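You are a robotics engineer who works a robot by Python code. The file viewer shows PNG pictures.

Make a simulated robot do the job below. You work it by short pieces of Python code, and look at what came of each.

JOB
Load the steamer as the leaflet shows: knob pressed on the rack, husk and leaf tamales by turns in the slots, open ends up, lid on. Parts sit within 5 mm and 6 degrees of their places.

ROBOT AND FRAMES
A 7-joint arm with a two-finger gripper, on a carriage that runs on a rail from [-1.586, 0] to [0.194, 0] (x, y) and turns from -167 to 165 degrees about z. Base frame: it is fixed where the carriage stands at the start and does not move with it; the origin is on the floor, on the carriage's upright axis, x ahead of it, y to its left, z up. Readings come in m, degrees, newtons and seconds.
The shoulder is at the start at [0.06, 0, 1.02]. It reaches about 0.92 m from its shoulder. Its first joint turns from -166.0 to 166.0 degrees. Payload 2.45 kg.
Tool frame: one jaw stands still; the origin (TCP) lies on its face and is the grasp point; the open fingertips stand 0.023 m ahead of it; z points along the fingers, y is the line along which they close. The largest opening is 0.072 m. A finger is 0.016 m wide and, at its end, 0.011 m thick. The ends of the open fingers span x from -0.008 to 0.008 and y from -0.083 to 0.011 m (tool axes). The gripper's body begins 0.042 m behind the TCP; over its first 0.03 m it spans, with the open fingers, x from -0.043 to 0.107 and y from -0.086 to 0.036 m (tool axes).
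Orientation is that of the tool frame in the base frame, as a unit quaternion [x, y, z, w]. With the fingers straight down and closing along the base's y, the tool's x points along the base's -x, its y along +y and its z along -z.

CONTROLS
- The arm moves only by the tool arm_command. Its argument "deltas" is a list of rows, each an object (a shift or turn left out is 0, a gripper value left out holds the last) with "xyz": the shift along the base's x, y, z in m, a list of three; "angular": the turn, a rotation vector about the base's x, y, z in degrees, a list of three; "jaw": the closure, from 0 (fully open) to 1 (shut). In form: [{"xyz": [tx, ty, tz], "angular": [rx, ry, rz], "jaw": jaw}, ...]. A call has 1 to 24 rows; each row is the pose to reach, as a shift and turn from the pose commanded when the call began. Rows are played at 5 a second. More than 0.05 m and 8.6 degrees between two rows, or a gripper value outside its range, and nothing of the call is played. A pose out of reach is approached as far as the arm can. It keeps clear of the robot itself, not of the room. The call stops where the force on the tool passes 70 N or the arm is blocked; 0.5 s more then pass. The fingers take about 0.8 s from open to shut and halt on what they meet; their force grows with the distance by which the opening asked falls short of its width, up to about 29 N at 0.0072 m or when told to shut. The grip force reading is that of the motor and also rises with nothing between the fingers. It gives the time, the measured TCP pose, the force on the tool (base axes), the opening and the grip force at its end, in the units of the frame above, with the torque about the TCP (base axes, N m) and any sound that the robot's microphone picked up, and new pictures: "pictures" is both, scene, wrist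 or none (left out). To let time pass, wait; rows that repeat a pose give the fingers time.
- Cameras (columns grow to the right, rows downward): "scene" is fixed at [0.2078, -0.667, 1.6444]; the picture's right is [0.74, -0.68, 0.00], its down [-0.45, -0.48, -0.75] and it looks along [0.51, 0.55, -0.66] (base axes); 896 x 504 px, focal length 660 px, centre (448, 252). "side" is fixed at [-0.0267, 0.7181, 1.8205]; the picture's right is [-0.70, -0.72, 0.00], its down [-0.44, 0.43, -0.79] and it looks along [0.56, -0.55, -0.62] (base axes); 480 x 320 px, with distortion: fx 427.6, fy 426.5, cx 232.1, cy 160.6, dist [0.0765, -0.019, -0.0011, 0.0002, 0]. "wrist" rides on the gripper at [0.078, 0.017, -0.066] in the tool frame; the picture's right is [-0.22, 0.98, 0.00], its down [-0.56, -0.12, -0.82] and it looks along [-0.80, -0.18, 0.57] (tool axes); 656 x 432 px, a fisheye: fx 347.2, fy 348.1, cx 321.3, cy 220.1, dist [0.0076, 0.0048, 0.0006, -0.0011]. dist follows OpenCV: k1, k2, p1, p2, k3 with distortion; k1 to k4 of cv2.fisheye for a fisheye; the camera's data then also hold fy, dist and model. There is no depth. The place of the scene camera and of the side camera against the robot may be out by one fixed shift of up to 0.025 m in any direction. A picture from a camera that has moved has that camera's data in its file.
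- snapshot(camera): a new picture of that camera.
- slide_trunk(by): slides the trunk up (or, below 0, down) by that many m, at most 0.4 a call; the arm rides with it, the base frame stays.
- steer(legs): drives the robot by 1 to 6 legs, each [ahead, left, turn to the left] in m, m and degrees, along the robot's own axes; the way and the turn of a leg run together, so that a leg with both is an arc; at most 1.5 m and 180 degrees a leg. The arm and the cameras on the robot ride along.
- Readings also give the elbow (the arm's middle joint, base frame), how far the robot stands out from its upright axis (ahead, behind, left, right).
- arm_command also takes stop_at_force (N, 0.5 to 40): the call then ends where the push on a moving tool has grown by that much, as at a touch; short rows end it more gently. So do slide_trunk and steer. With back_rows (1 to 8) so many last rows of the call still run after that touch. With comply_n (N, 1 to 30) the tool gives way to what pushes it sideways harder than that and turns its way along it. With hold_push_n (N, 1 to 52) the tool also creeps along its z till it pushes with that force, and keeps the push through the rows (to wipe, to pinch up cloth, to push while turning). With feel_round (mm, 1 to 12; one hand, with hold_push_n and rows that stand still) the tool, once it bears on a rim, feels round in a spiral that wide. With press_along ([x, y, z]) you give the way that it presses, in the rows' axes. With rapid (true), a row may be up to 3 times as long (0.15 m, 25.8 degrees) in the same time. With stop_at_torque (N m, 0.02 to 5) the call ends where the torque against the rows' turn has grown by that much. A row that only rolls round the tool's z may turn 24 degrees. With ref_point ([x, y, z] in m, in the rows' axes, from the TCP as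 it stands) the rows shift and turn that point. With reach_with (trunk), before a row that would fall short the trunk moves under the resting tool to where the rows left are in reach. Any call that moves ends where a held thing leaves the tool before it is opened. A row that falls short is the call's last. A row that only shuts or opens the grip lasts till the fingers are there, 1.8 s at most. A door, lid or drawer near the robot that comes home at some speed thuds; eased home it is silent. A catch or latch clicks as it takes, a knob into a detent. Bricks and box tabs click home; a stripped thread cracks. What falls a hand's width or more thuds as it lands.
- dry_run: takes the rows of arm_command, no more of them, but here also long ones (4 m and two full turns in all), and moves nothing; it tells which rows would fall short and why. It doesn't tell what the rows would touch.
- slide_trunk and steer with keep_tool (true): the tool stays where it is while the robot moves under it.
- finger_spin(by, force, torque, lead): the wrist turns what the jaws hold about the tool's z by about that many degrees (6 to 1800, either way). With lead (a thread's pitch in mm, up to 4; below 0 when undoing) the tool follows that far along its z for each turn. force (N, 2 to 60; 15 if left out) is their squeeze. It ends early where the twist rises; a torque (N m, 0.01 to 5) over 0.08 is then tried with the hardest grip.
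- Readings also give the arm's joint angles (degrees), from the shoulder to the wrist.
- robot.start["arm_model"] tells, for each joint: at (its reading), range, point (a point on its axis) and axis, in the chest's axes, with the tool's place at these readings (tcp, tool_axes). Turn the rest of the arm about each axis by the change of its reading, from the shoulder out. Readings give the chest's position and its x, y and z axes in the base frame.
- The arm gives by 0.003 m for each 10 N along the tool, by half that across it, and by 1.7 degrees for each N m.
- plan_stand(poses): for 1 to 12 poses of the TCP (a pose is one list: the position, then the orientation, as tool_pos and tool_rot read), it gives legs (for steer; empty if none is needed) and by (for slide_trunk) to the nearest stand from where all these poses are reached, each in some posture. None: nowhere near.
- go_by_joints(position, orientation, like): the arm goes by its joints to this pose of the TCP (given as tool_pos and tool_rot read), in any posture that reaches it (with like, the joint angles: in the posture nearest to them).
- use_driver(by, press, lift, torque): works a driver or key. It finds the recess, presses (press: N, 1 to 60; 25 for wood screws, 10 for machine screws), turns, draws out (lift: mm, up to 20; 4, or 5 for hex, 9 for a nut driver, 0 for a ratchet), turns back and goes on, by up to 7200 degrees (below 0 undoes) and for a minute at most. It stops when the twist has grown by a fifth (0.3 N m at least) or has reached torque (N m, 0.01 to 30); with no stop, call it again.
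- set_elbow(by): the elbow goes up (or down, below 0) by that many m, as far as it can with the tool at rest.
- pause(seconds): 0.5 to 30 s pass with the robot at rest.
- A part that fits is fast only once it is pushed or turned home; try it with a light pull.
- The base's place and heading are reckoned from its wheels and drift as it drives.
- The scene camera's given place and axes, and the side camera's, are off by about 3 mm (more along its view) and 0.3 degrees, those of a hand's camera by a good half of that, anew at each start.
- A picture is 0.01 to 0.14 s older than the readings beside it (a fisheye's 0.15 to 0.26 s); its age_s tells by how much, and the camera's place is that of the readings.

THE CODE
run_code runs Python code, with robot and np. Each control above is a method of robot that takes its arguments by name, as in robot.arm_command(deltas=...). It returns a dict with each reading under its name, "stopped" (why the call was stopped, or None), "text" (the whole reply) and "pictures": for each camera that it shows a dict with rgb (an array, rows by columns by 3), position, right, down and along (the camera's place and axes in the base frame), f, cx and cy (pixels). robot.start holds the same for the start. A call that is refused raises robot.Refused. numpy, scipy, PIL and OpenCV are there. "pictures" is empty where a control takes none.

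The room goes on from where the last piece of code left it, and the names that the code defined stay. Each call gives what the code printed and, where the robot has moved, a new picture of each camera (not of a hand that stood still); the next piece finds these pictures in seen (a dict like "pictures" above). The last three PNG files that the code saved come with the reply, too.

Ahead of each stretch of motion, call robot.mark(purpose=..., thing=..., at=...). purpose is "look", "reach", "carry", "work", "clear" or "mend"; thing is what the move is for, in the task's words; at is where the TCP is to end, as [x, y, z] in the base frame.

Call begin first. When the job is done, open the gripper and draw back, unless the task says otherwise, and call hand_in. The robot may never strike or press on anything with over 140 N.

Request:
begin()

```text
The code runs in /workdir/runs/start0.
clock: 0.0
tool_pos: [0.3376, -0.3024, 1.1398]
tool_rot: [0.0, 1.0, 0.0, 0.0]
wrist_force: [-0.2, -0.4, -0.3]
torque: [-0.02, -0.04, -0.01]
finger_gap: 0.072
finger_force: 0.0
joint angles: [48.1, 8.6, 0.8, 105.0, -22.4, 78.5, -69.5]
elbow: [0.1252, -0.0724, 1.4132]
trunk travel left (down, up): [-0.503, 0.087]
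robot x, y, heading: [0.0014, -0.0002, 0.2]
stands out: [0.404, 1.796, 0.228, 0.388]
chest position: [0.0003, -0.0003, 1.0201]
chest axes: [[1.0, 0.0, 0.0], [0.0, 1.0, 0.0], [0.0, 0.0, 1.0]]
at 0 s; pictures: scene, wrist, side
```

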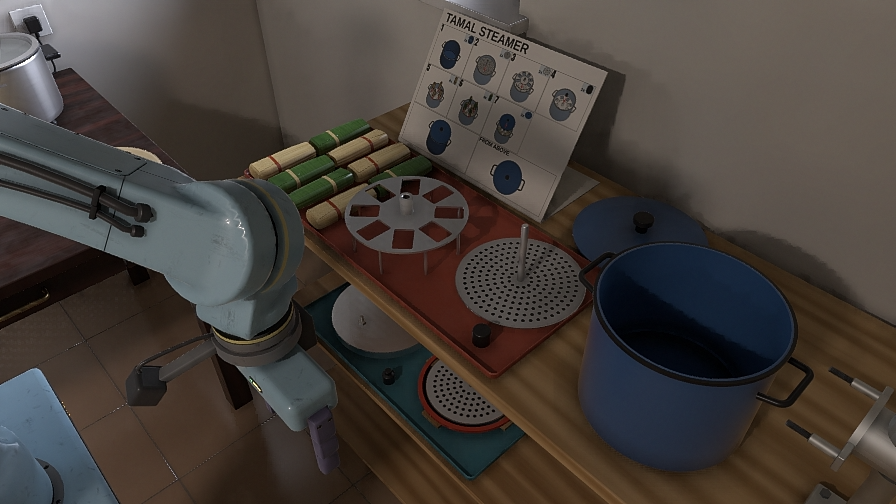

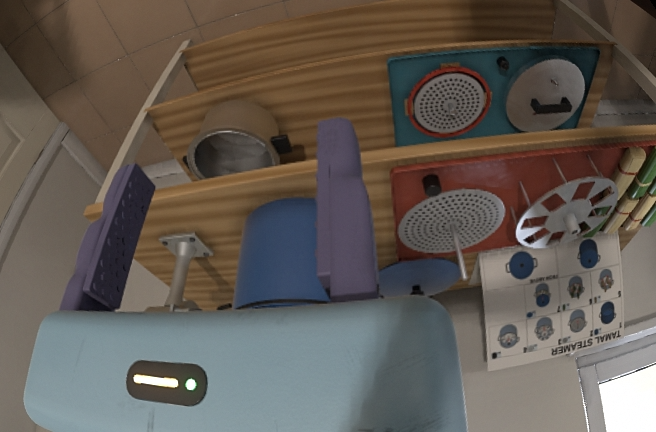

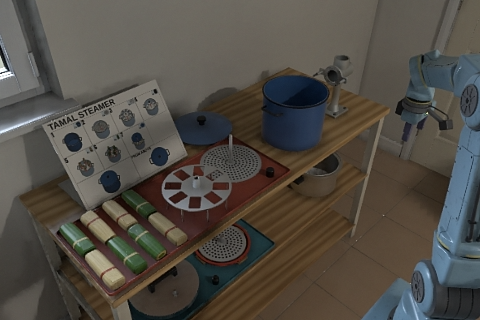

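```python
from PIL import Image
import cv2, os
print(os.getcwd())
st=robot.start
print({k:(v if k not in('pictures','text') else '') for k,v in st.items()})
P=st['pictures']
for k,v in P.items():
    print(k,{a:b for a,b in v.items() if a!='rgb'})
def crop(img,x0,y0,x1,y1,s,name):
    im=Image.fromarray(img[y0:y1,x0:x1]).resize(((x1-x0)*s,(y1-y0)*s),Image.LANCZOS); im.save(name)
crop(P['scene']['rgb'],390,0,630,230,5,'leaf.png')
crop(P['scene']['rgb'],230,100,490,290,5,'tam.png')
crop(P['side']['rgb'],30,70,290,310,5,'side.png')
```

```text
/workdir/runs/start0
{'stopped': None, 'text': '', 'clock': 0.0, 'tool_pos': [0.3376, -0.3024, 1.1398], 'tool_rot': [0.0, 1.0, 0.0, 0.0], 'wrist_force': [-0.2, -0.4, -0.3], 'torque': [-0.02, -0.04, -0.01], 'finger_gap': 0.072, 'finger_force': 0.0, 'joint angles': [48.1, 8.6, 0.8, 105.0, -22.4, 78.5, -69.5], 'elbow': [0.1252, -0.0724, 1.4132], 'trunk travel left (down, up)': [-0.503, 0.087], 'robot x, y, heading': [0.0014, -0.0002, 0.2], 'stands out': [0.404, 1.796, 0.228, 0.388], 'chest position': [0.0003, -0.0003, 1.0201], 'chest axes': [[1.0, 0.0, 0.0], [0.0, 1.0, 0.0], [0.0, 0.0, 1.0]], 'pictures': '', 'arm_model': {'at': [48.12, 8.56, 0.79, 104.98, -22.35, 78.51, -69.51], 'range': [[-164.0, 164.0], [-84.0, 118.0], [-147.0, 147.0], [2.0, 147.0], [-164.0, 164.0], [-164.0, 164.0], [-172.0, 172.0]], 'point': [[0.06, 0.0, -0.1684], [0.06, 0.0, 0.0], [0.0721, -0.0135, 0.1204], [0.126, -0.0728, 0.3957], [0.2008, -0.154, 0.3893], [0.3378, -0.3024, 0.3013], [0.3378, -0.3024, 0.2313]], 'axis': [[0.0, 0.0, -1.0], [0.7446, 0.6675, 0.0], [0.0994, -0.1108, 0.9889], [0.7354, 0.6776, 0.002], [0.6218, -0.6737, -0.3994], [0.8113, 0.3029, -0.5], [0.0002, -0.0001, -1.0]], 'slides': [False, False, False, False, False, False, False], 'tcp': [0.3379, -0.3025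, 0.1197], 'tool_axes': [[-1.0, 0.0003, -0.0002], [0.0003, 1.0, -0.0001], [0.0002, -0.0001, -1.0]]}}
scene {'position': array([ 0.2078, -0.667 ,  1.6444]), 'right': array([ 0.7352, -0.6779,  0.    ]), 'down': array([-0.4466, -0.4844, -0.7523]), 'along': array([ 0.5099,  0.5531, -0.6589]), 'f': 659.6, 'cx': 448.0, 'cy': 252.0, 'age_s': 0.073}
wrist {'position': array([ 0.2589, -0.284 ,  1.206 ]), 'right': array([ 2.196e-01,  9.756e-01, -2.000e-04]), 'down': array([ 0.5592, -0.1257,  0.8195]), 'along': array([ 0.7994, -0.18  , -0.5732]), 'f': 347.2, 'cx': 321.3, 'cy': 220.1, 'fy': 348.1, 'dist': array([ 0.0076,  0.0048,  0.0006, -0.0011]), 'model': 'fisheye', 'age_s': 0.21}
side {'position': array([-0.0267,  0.7181,  1.8205]), 'right': array([-0.6985, -0.7156,  0.    ]), 'down': array([-0.4418,  0.4312, -0.7867]), 'along': array([ 0.563 , -0.5495, -0.6173]), 'f': 427.6, 'cx': 232.1, 'cy': 160.6, 'fy': 426.5, 'dist': array([ 0.0765, -0.019 , -0.0011,  0.0002,  0.    ]), 'model': 'radial', 'age_s': 0.09}
at 0 s; pictures: leaf.png, tam.png, side.png
```

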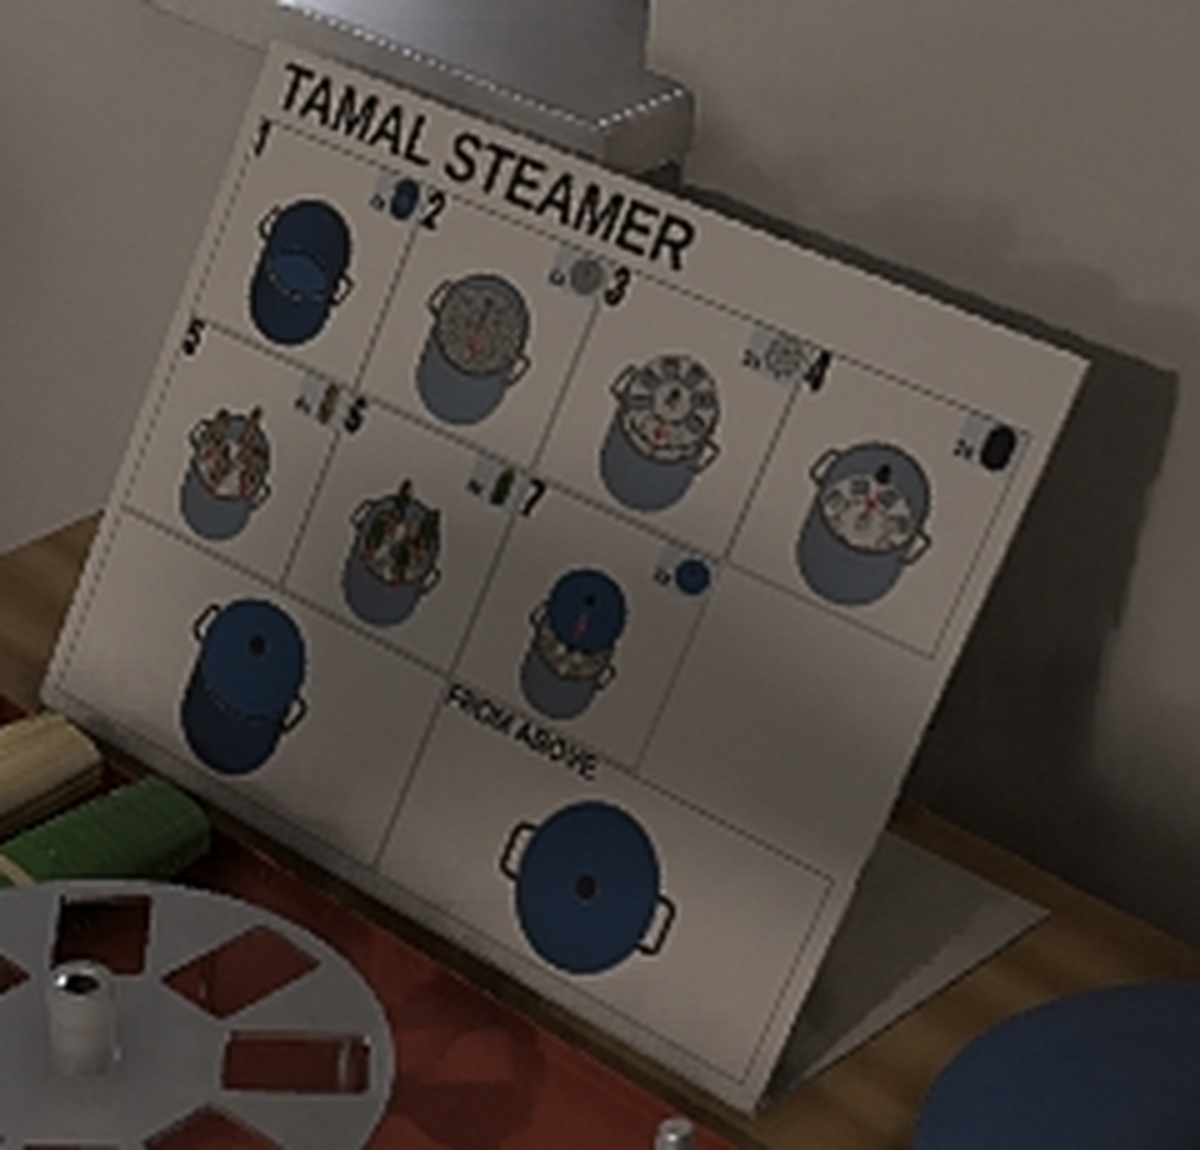

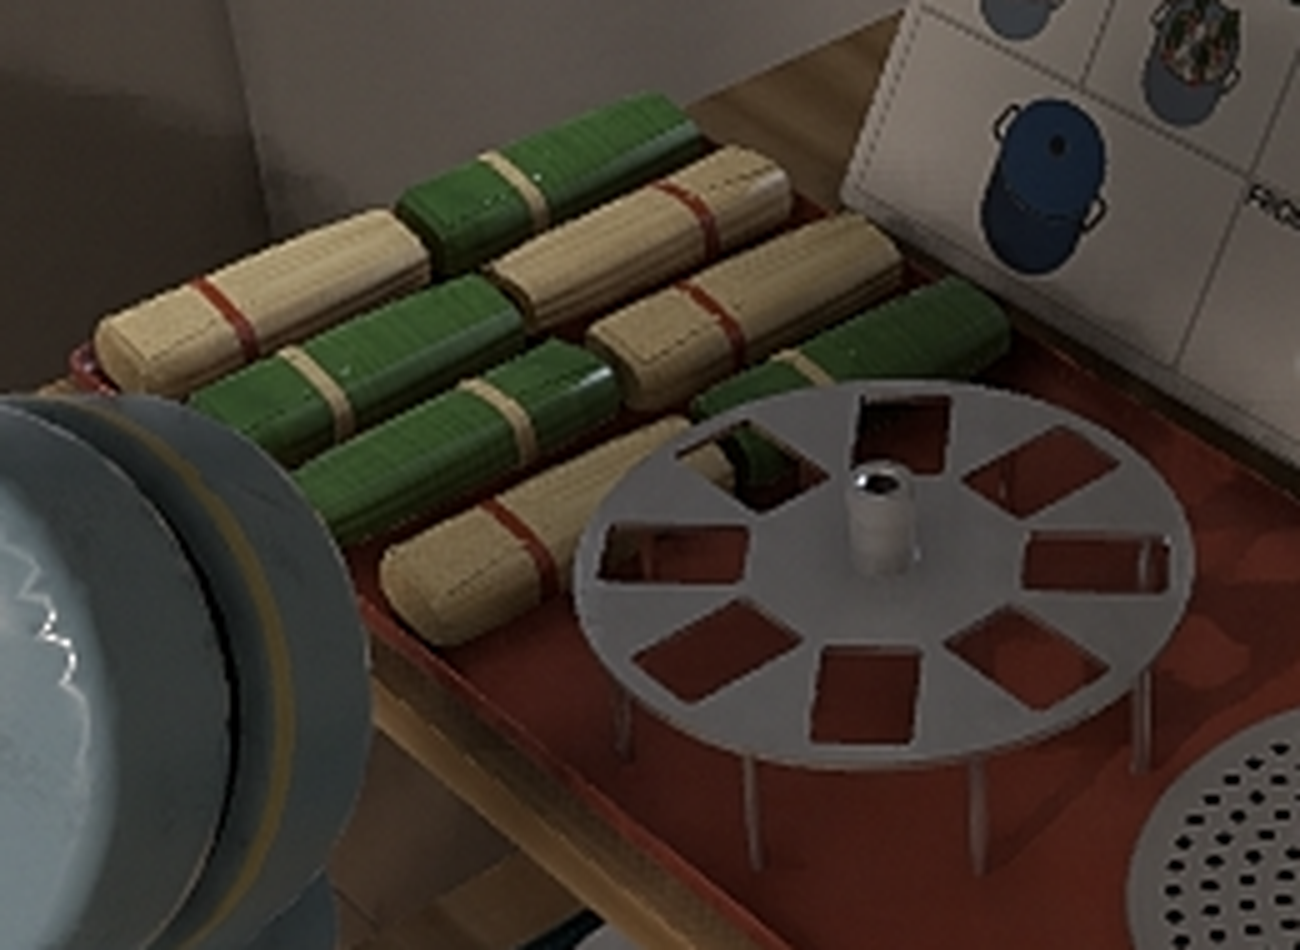

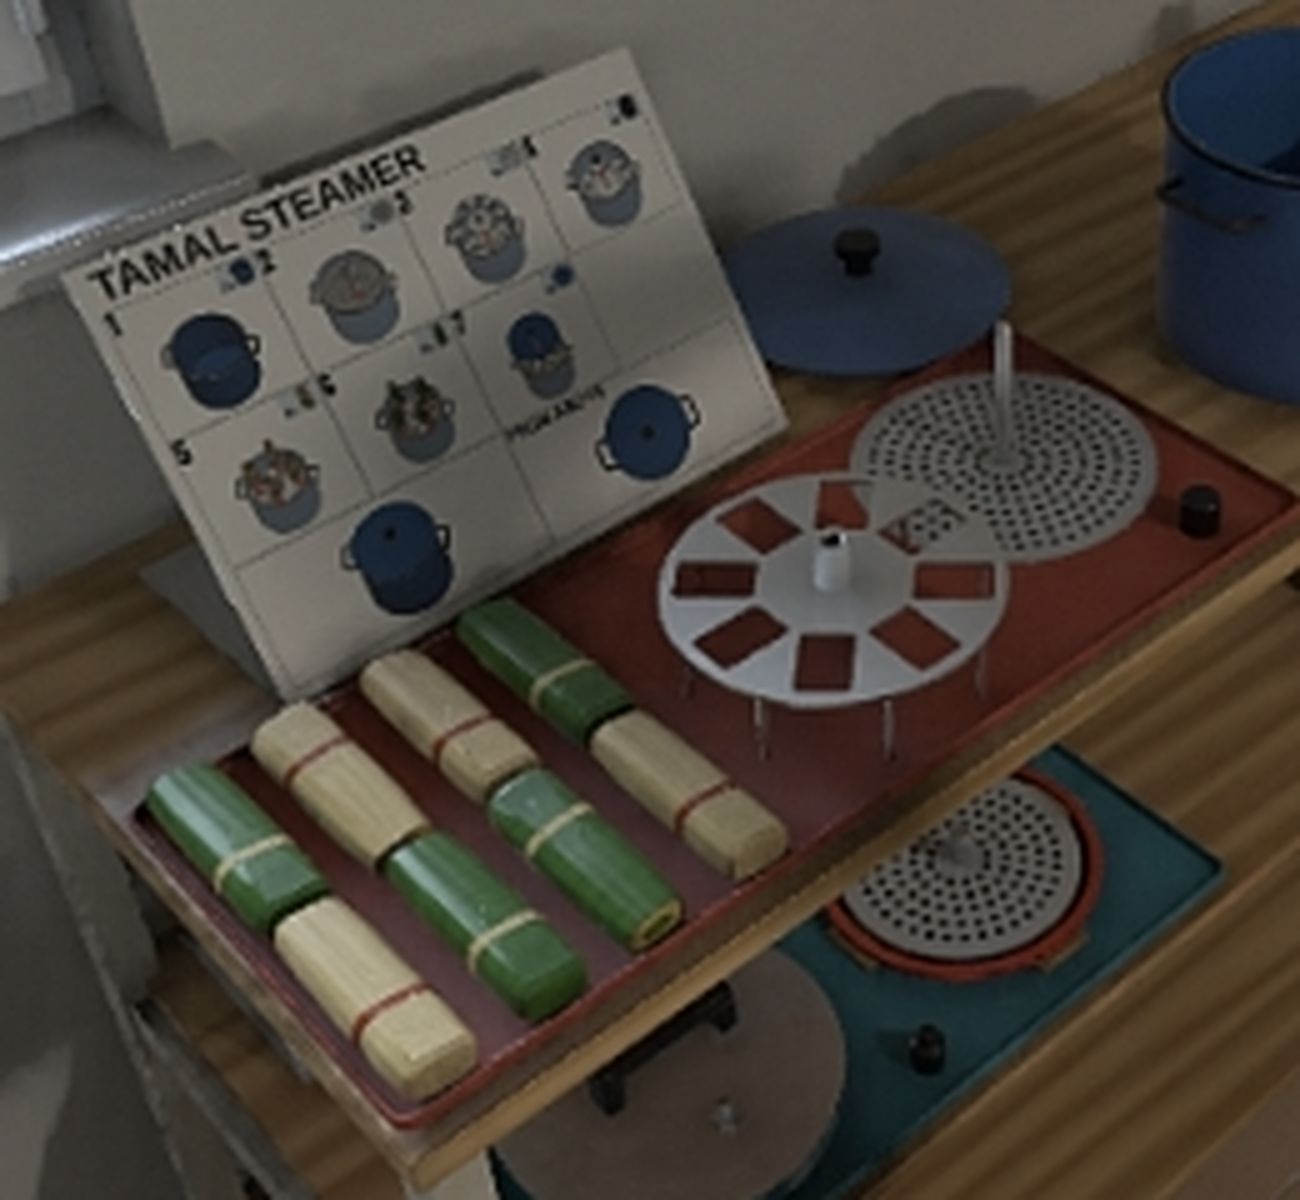

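```python
from scipy.spatial.transform import Rotation as Rot
from scipy.optimize import least_squares
def camR(c): return np.array([c['right'],c['down'],c['along']],float)
def Kof(c): return np.array([[c['f'],0,c['cx']],[0,c.get('fy',c['f']),c['cy']],[0,0,1.]])
def ray(c,u,v):
    p=np.array([[[u,v]]],float); m=c.get('model')
    if m=='fisheye':
        x=(u-c['cx'])/c['f']; y=(v-c['cy'])/c['fy']; td=np.hypot(x,y); k=c['dist']; t=td
        for _ in range(20): t=td/(1+k[0]*t**2+k[1]*t**4+k[2]*t**6+k[3]*t**8)
        d=np.array([np.sin(t)*x/max(td,1e-9),np.sin(t)*y/max(td,1e-9),np.cos(t)])
    elif m=='radial':
        q=cv2.undistortPoints(p,Kof(c),np.array(c['dist']))[0,0]; d=np.array([q[0],q[1],1])
    else: d=np.array([(u-c['cx'])/c['f'],(v-c['cy'])/c['f'],1])
    d=camR(c).T@d; return d/np.linalg.norm(d)
def proj(c,X):
    X=np.atleast_2d(X); q=(X-np.array(c['position']))@camR(c).T; m=c.get('model')
    if m=='fisheye':
        r=np.hypot(q[:,0],q[:,1]); t=np.arctan2(r,q[:,2]); k=c['dist']; td=t*(1+k[0]*t**2+k[1]*t**4+k[2]*t**6+k[3]*t**8)
        o=np.c_[c['f']*td*q[:,0]/np.maximum(r,1e-9)+c['cx'],c['fy']*td*q[:,1]/np.maximum(r,1e-9)+c['cy']]
    elif m=='radial':
        o=cv2.projectPoints(q,np.zeros(3),np.zeros(3),Kof(c),np.array(c['dist']))[0][:,0]
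    else: o=np.c_[c['f']*q[:,0]/q[:,2]+c['cx'],c['f']*q[:,1]/q[:,2]+c['cy']]
    return o
def onz(c,u,v,z):
    d=ray(c,u,v); p=np.array(c['position']); return p+d*(z-p[2])/d[2]
def tri(obs):
    A=np.zeros((3,3)); b=np.zeros(3)
    for c,u,v in obs:
        d=ray(c,u,v); M=np.eye(3)-np.outer(d,d); A+=M; b+=M@np.array(c['position'])
    X=np.linalg.solve(A,b)
    res=[np.linalg.norm(np.cross(X-np.array(c['position']),ray(c,u,v))) for c,u,v in obs]
    return X.round(4),np.round(res,4)
def avg(cam,n=6):
    L=[robot.snapshot(camera=cam)['pictures'][cam] for _ in range(n)]
    c=dict(L[-1]); c['rgb']=np.mean([l['rgb'].astype(float) for l in L],0).round().astype(np.uint8); return c
from PIL import ImageDraw
def zoom(c,x0,y0,x1,y1,s,name,gamma=0.7,grid=10,pts=None,lines=None):
    img=c['rgb'] if isinstance(c,dict) else c
    a=(255*(img[y0:y1,x0:x1]/255.)**gamma).astype(np.uint8)
    im=Image.fromarray(a).resize((a.shape[1]*s,a.shape[0]*s),Image.BICUBIC); d=ImageDraw.Draw(im)
    T=lambda u,v:((u-x0+.5)*s,(v-y0+.5)*s)
    if grid:
        for u in range((x0//grid+1)*grid,x1,grid):
            X=T(u,0)[0]; d.line([X,0,X,8],fill='yellow'); d.text((X-8,9),str(u),fill='yellow')
            for v in range((y0//grid+1)*grid,y1,grid):
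                X,Y=T(u,v); d.point([X,Y],fill='cyan'); d.point([X+1,Y],fill='cyan')
        for v in range((y0//grid+1)*grid,y1,grid):
            Y=T(0,v)[1]; d.line([0,Y,8,Y],fill='yellow'); d.text((10,Y-5),str(v),fill='yellow')
    if pts is not None:
        for u,v in pts:
            X,Y=T(u,v); d.ellipse([X-1.5,Y-1.5,X+1.5,Y+1.5],fill='magenta')
    if lines is not None:
        for L in lines: d.line([T(u,v) for u,v in L],fill='lime')
    im.save(name)
S0=avg('scene'); D0=avg('side'); W0=avg('wrist')
zoom(S0,440,190,720,390,5,'a.png')
zoom(D0,170,60,340,190,8,'b.png')
zoom(W0,370,140,656,380,5,'c.png')
```

```text
at 0 s; pictures: a.png, b.png, c.png
```

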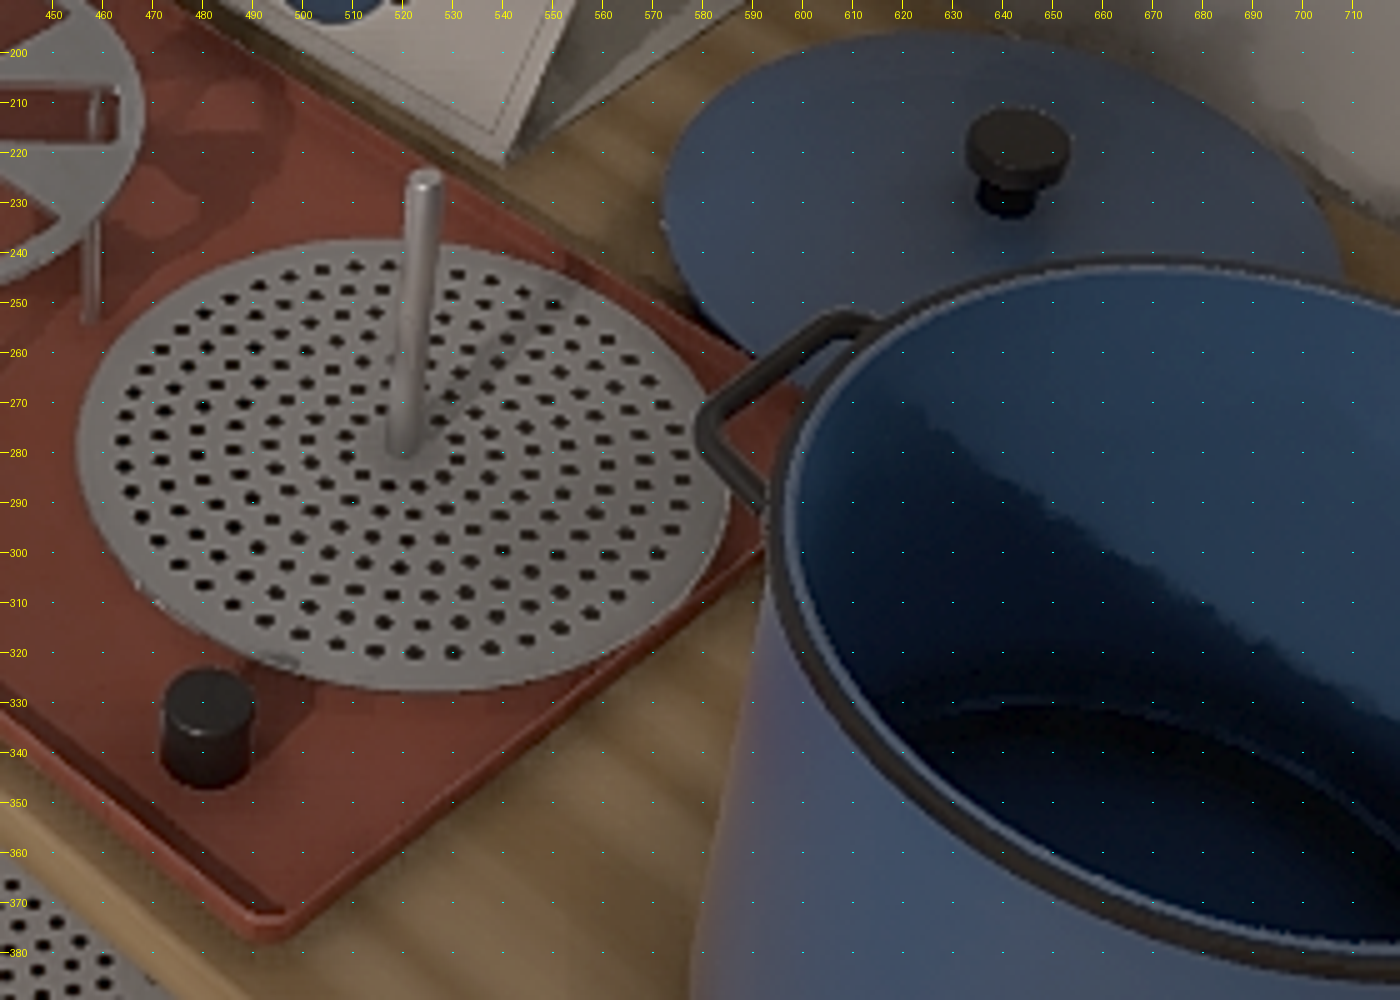

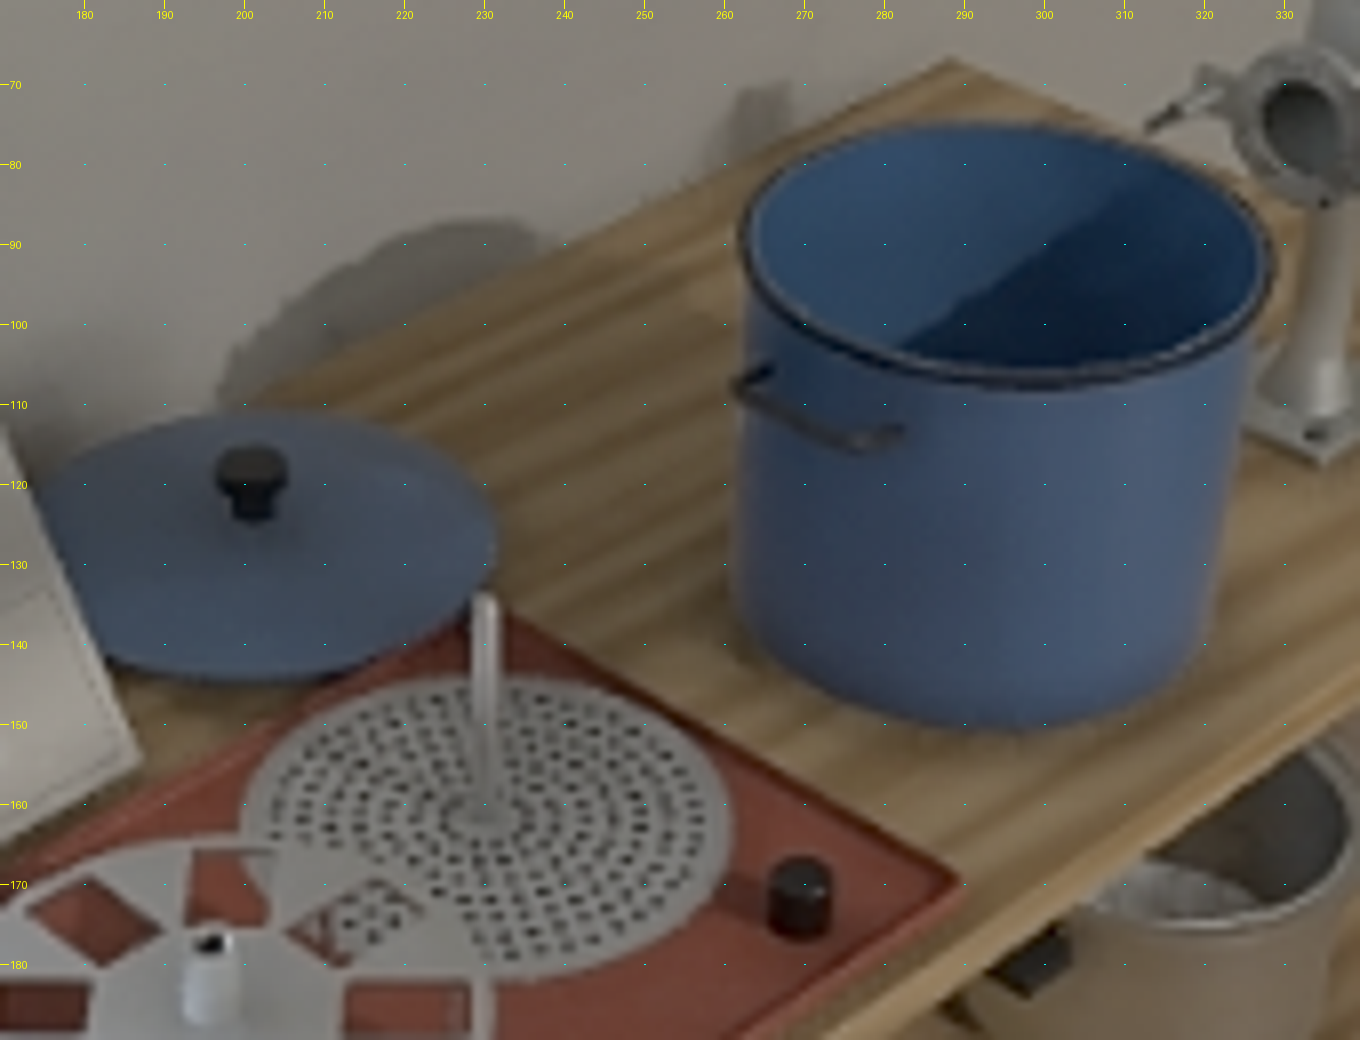

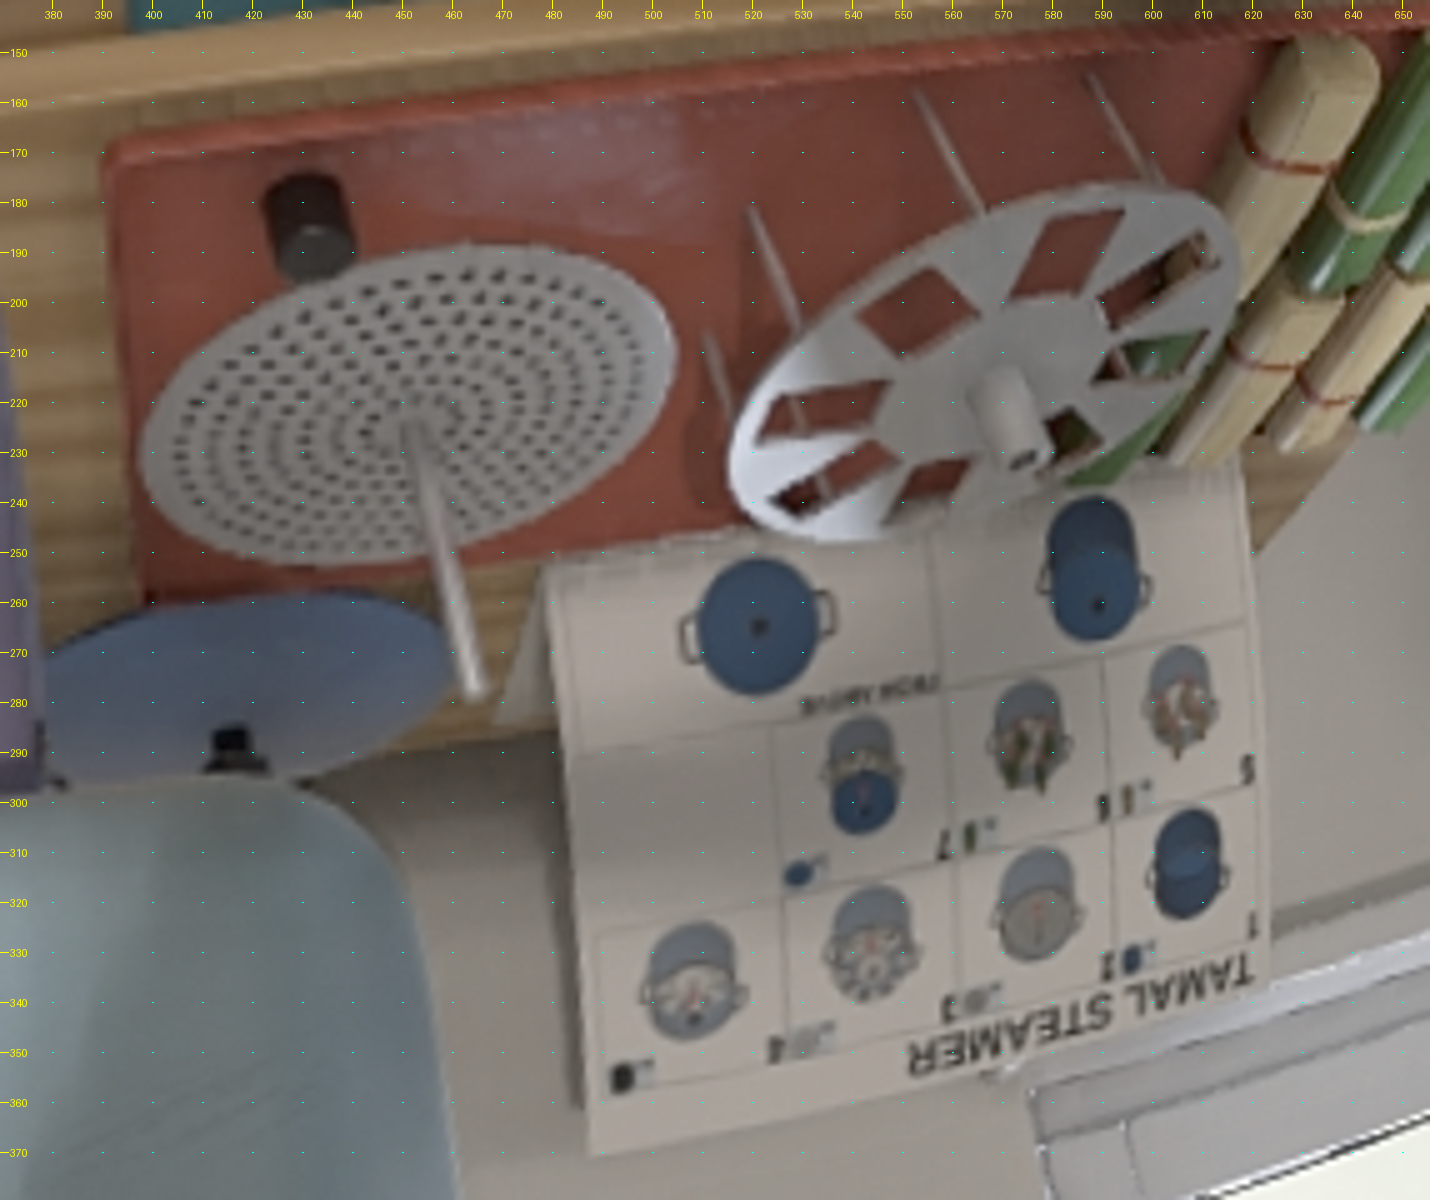

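```python
obs={'post_top':((524.6,225.5),(230.2,134.6),(464.7,278.6)),
'post_base':((520.2,279),(230.2,161.5),(451.3,224.5)),
'knob_top':((481.2,329.7),(269.5,169.3),(432,190.3)),
'lidknob':((643,218),(200.8,117.3),None),
'hub_top':((405.3,196.3),(195.5,177.3),(574.2,231.4)),
'leafcorner':((540.5,222.5),(187.2,155),(478.5,252.5)),
'traycorner':((493.5,374),(288.5,169.3),(391,170)),
}
for k,(a,b,c) in obs.items():
    print(k,'SD',tri([(S0,*a),(D0,*b)]), end=' ')
    if c: print('SW',tri([(S0,*a),(W0,*c)]),'DW',tri([(D0,*b),(W0,*c)]))
    else: print()
zoom(S0,330,160,490,290,8,'a.png')
zoom(D0,45,155,245,305,7,'b.png')
zoom(S0,560,230,840,490,5,'c.png')
```

```text
post_top SD (array([ 0.8623, -0.1387,  0.9701]), array([0.0023, 0.0023])) SW (array([ 0.8764, -0.1351,  0.9502]), array([0.0107, 0.0107])) DW (array([ 0.8692, -0.1473,  0.9521]), array([0.0067, 0.0067]))
post_base SD (array([ 0.8637, -0.1391,  0.8494]), array([0.0027, 0.0027])) SW (array([ 0.8741, -0.1379,  0.8289]), array([0.0121, 0.0121])) DW (array([ 0.8703, -0.1492,  0.8286]), array([0.0069, 0.0069]))
knob_top SD (array([ 0.717 , -0.1892,  0.8693]), array([0.0027, 0.0027])) SW (array([ 0.7203, -0.1912,  0.8548]), array([0.0116, 0.0116])) DW (array([ 0.7209, -0.1999,  0.8505]), array([0.0061, 0.0061]))
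lidknob SD (array([ 1.1087, -0.2129,  0.897 ]), array([0.0022, 0.0022])) 
hub_top SD (array([0.793 , 0.0809, 0.9453]), array([0.0015, 0.0015])) SW (array([0.8135, 0.0958, 0.9174]), array([0.0112, 0.0112])) DW (array([0.8003, 0.073 , 0.9254]), array([0.0072, 0.0072]))
leafcorner SD (array([ 1.0114, -0.0559,  0.8448]), array([0.0041, 0.0041])) SW (array([ 1.0324, -0.0491,  0.8201]), array([0.0117, 0.0117])) DW (array([ 1.0187, -0.0638,  0.8245]), array([0.006, 0.006]))
traycorner SD (array([ 0.6812, -0.2535,  0.8519]), array([0.0011, 0.0011])) SW (array([ 0.6807, -0.256 ,  0.836 ]), array([0.0125, 0.0125])) DW (array([ 0.6841, -0.2651,  0.8312]), array([0.0092, 0.0092]))
at 0 s; pictures: a.png, b.png, c.png
```

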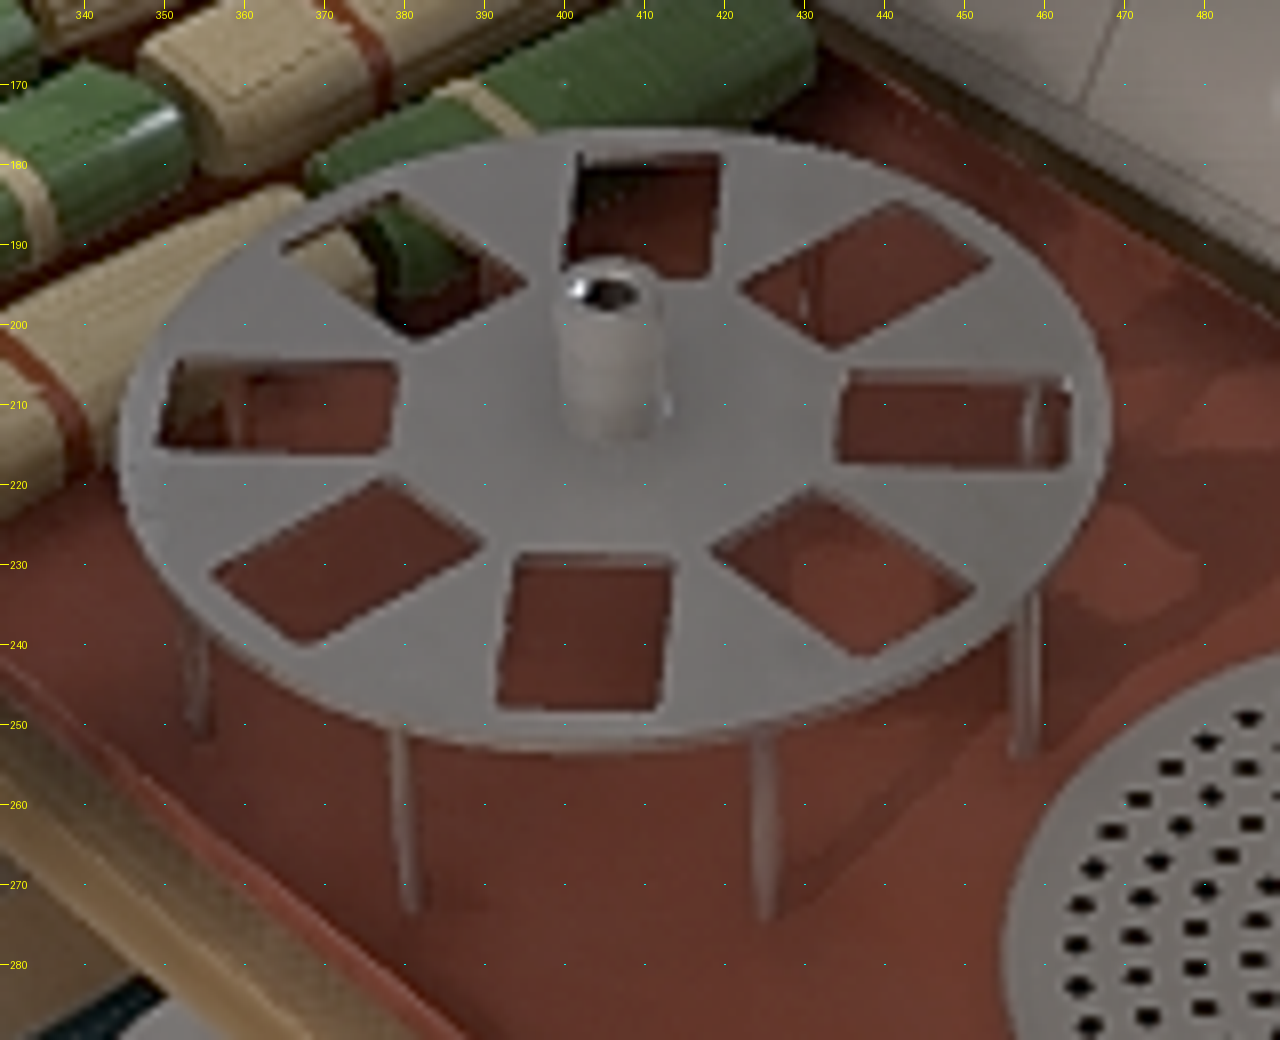

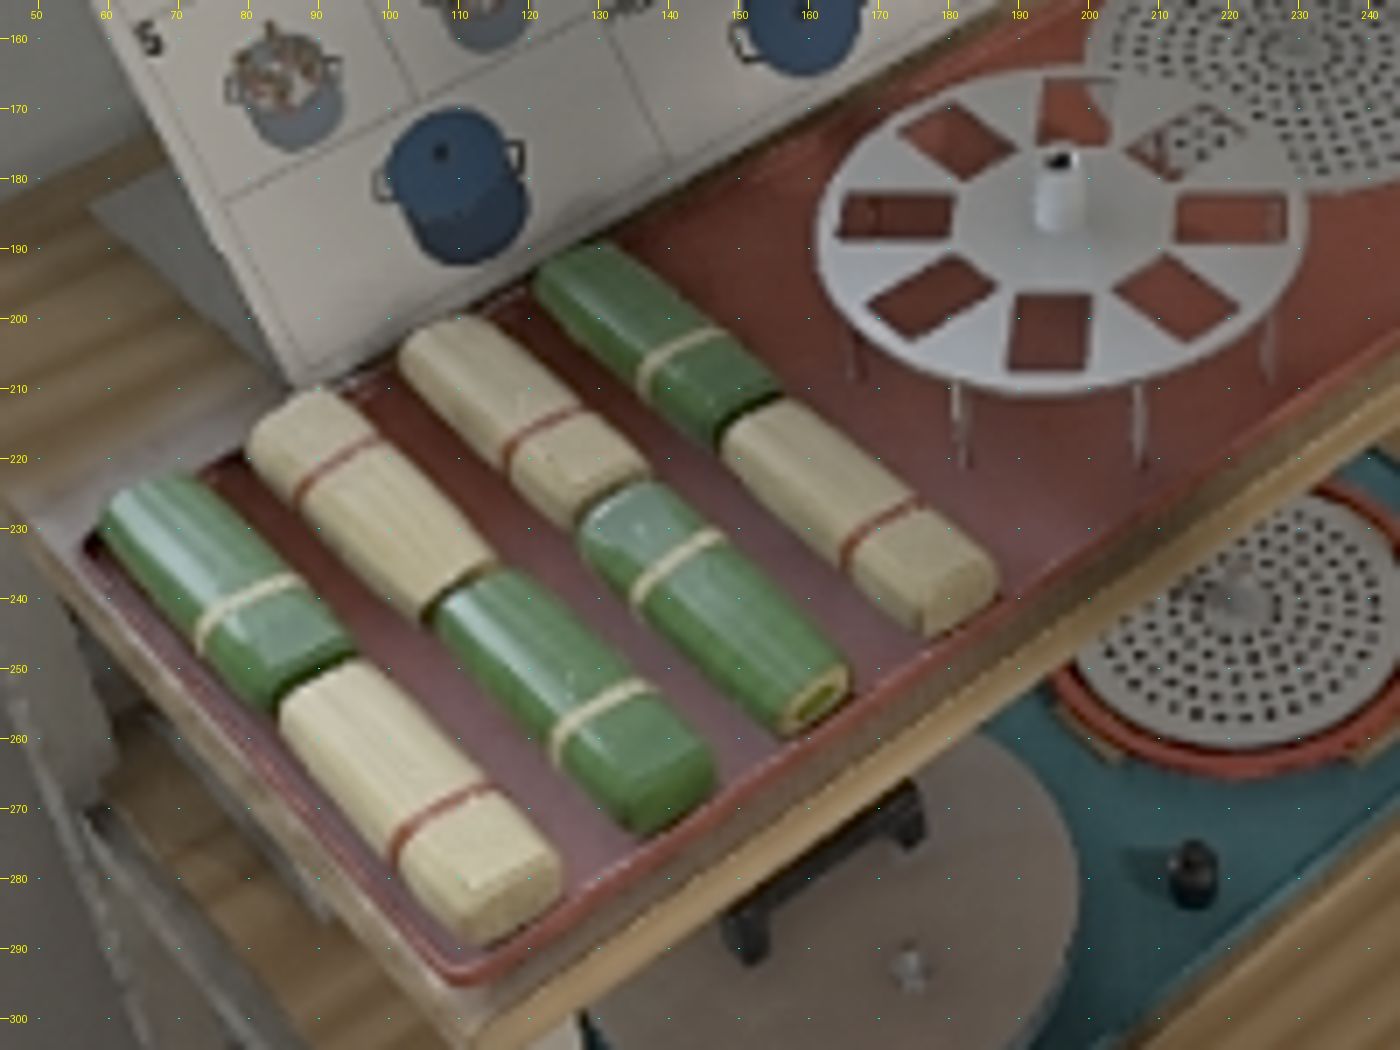

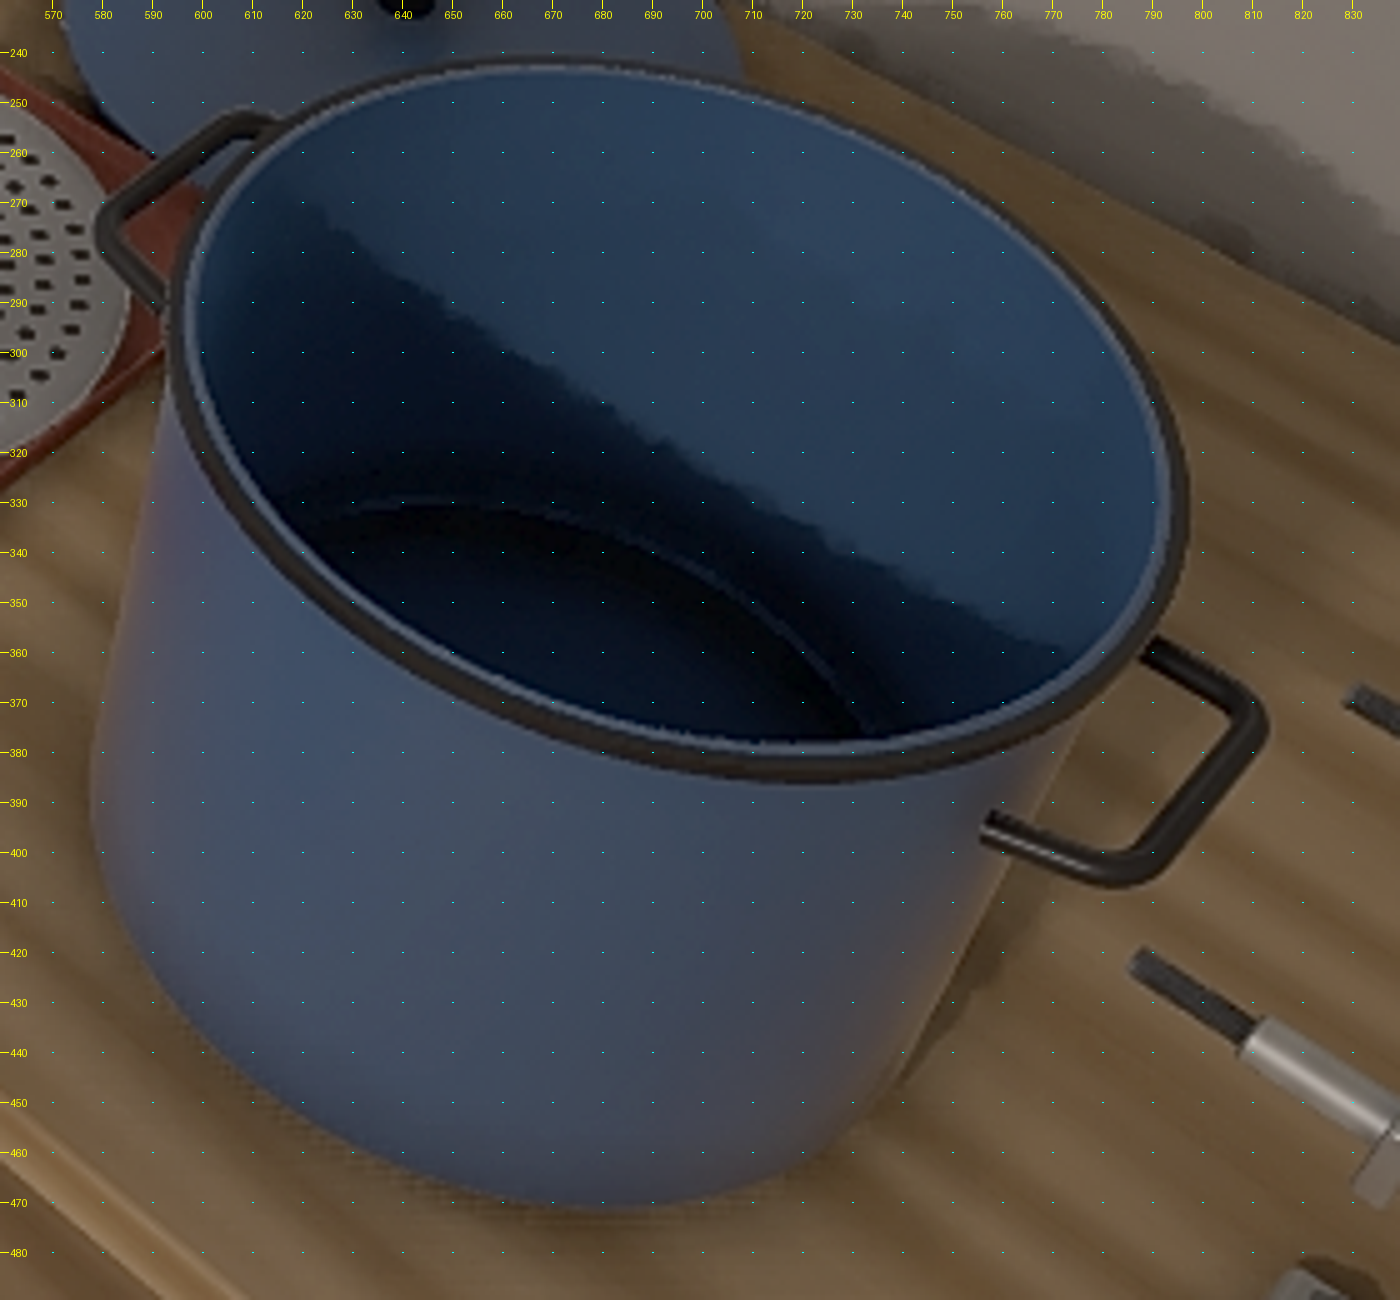

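```python
def toolpts(pos,quat,pts): return np.array(pos)+Rot.from_quat(quat).apply(np.array(pts,float))
def box(x0,x1,y0,y1,z0,z1):
    L=[]
    for z in(z0,z1): L.append([[x0,y0,z],[x1,y0,z],[x1,y1,z],[x0,y1,z],[x0,y0,z]])
    for x in(x0,x1):
        for y in(y0,y1): L.append([[x,y,z0],[x,y,z1]])
    return L
G=box(-.008,.008,0,.011,-.042,.023)+box(-.008,.008,-.083,-.072,-.042,.023)+box(-.043,.107,-.086,.036,-.072,-.042)
ln=lambda c,p,q:[proj(c,toolpts(p,q,L)) for L in G]
zoom(S0,110,270,370,490,5,'a.png',lines=ln(S0,st['tool_pos'],st['tool_rot']))
zoom(D0,380,40,480,160,10,'b.png',lines=ln(D0,st['tool_pos'],st['tool_rot']))
zoom(W0,0,90,480,432,3,'c.png',grid=20,lines=ln(W0,st['tool_pos'],st['tool_rot'])[:12])
```

```text
at 0 s; pictures: a.png, b.png, c.png
```

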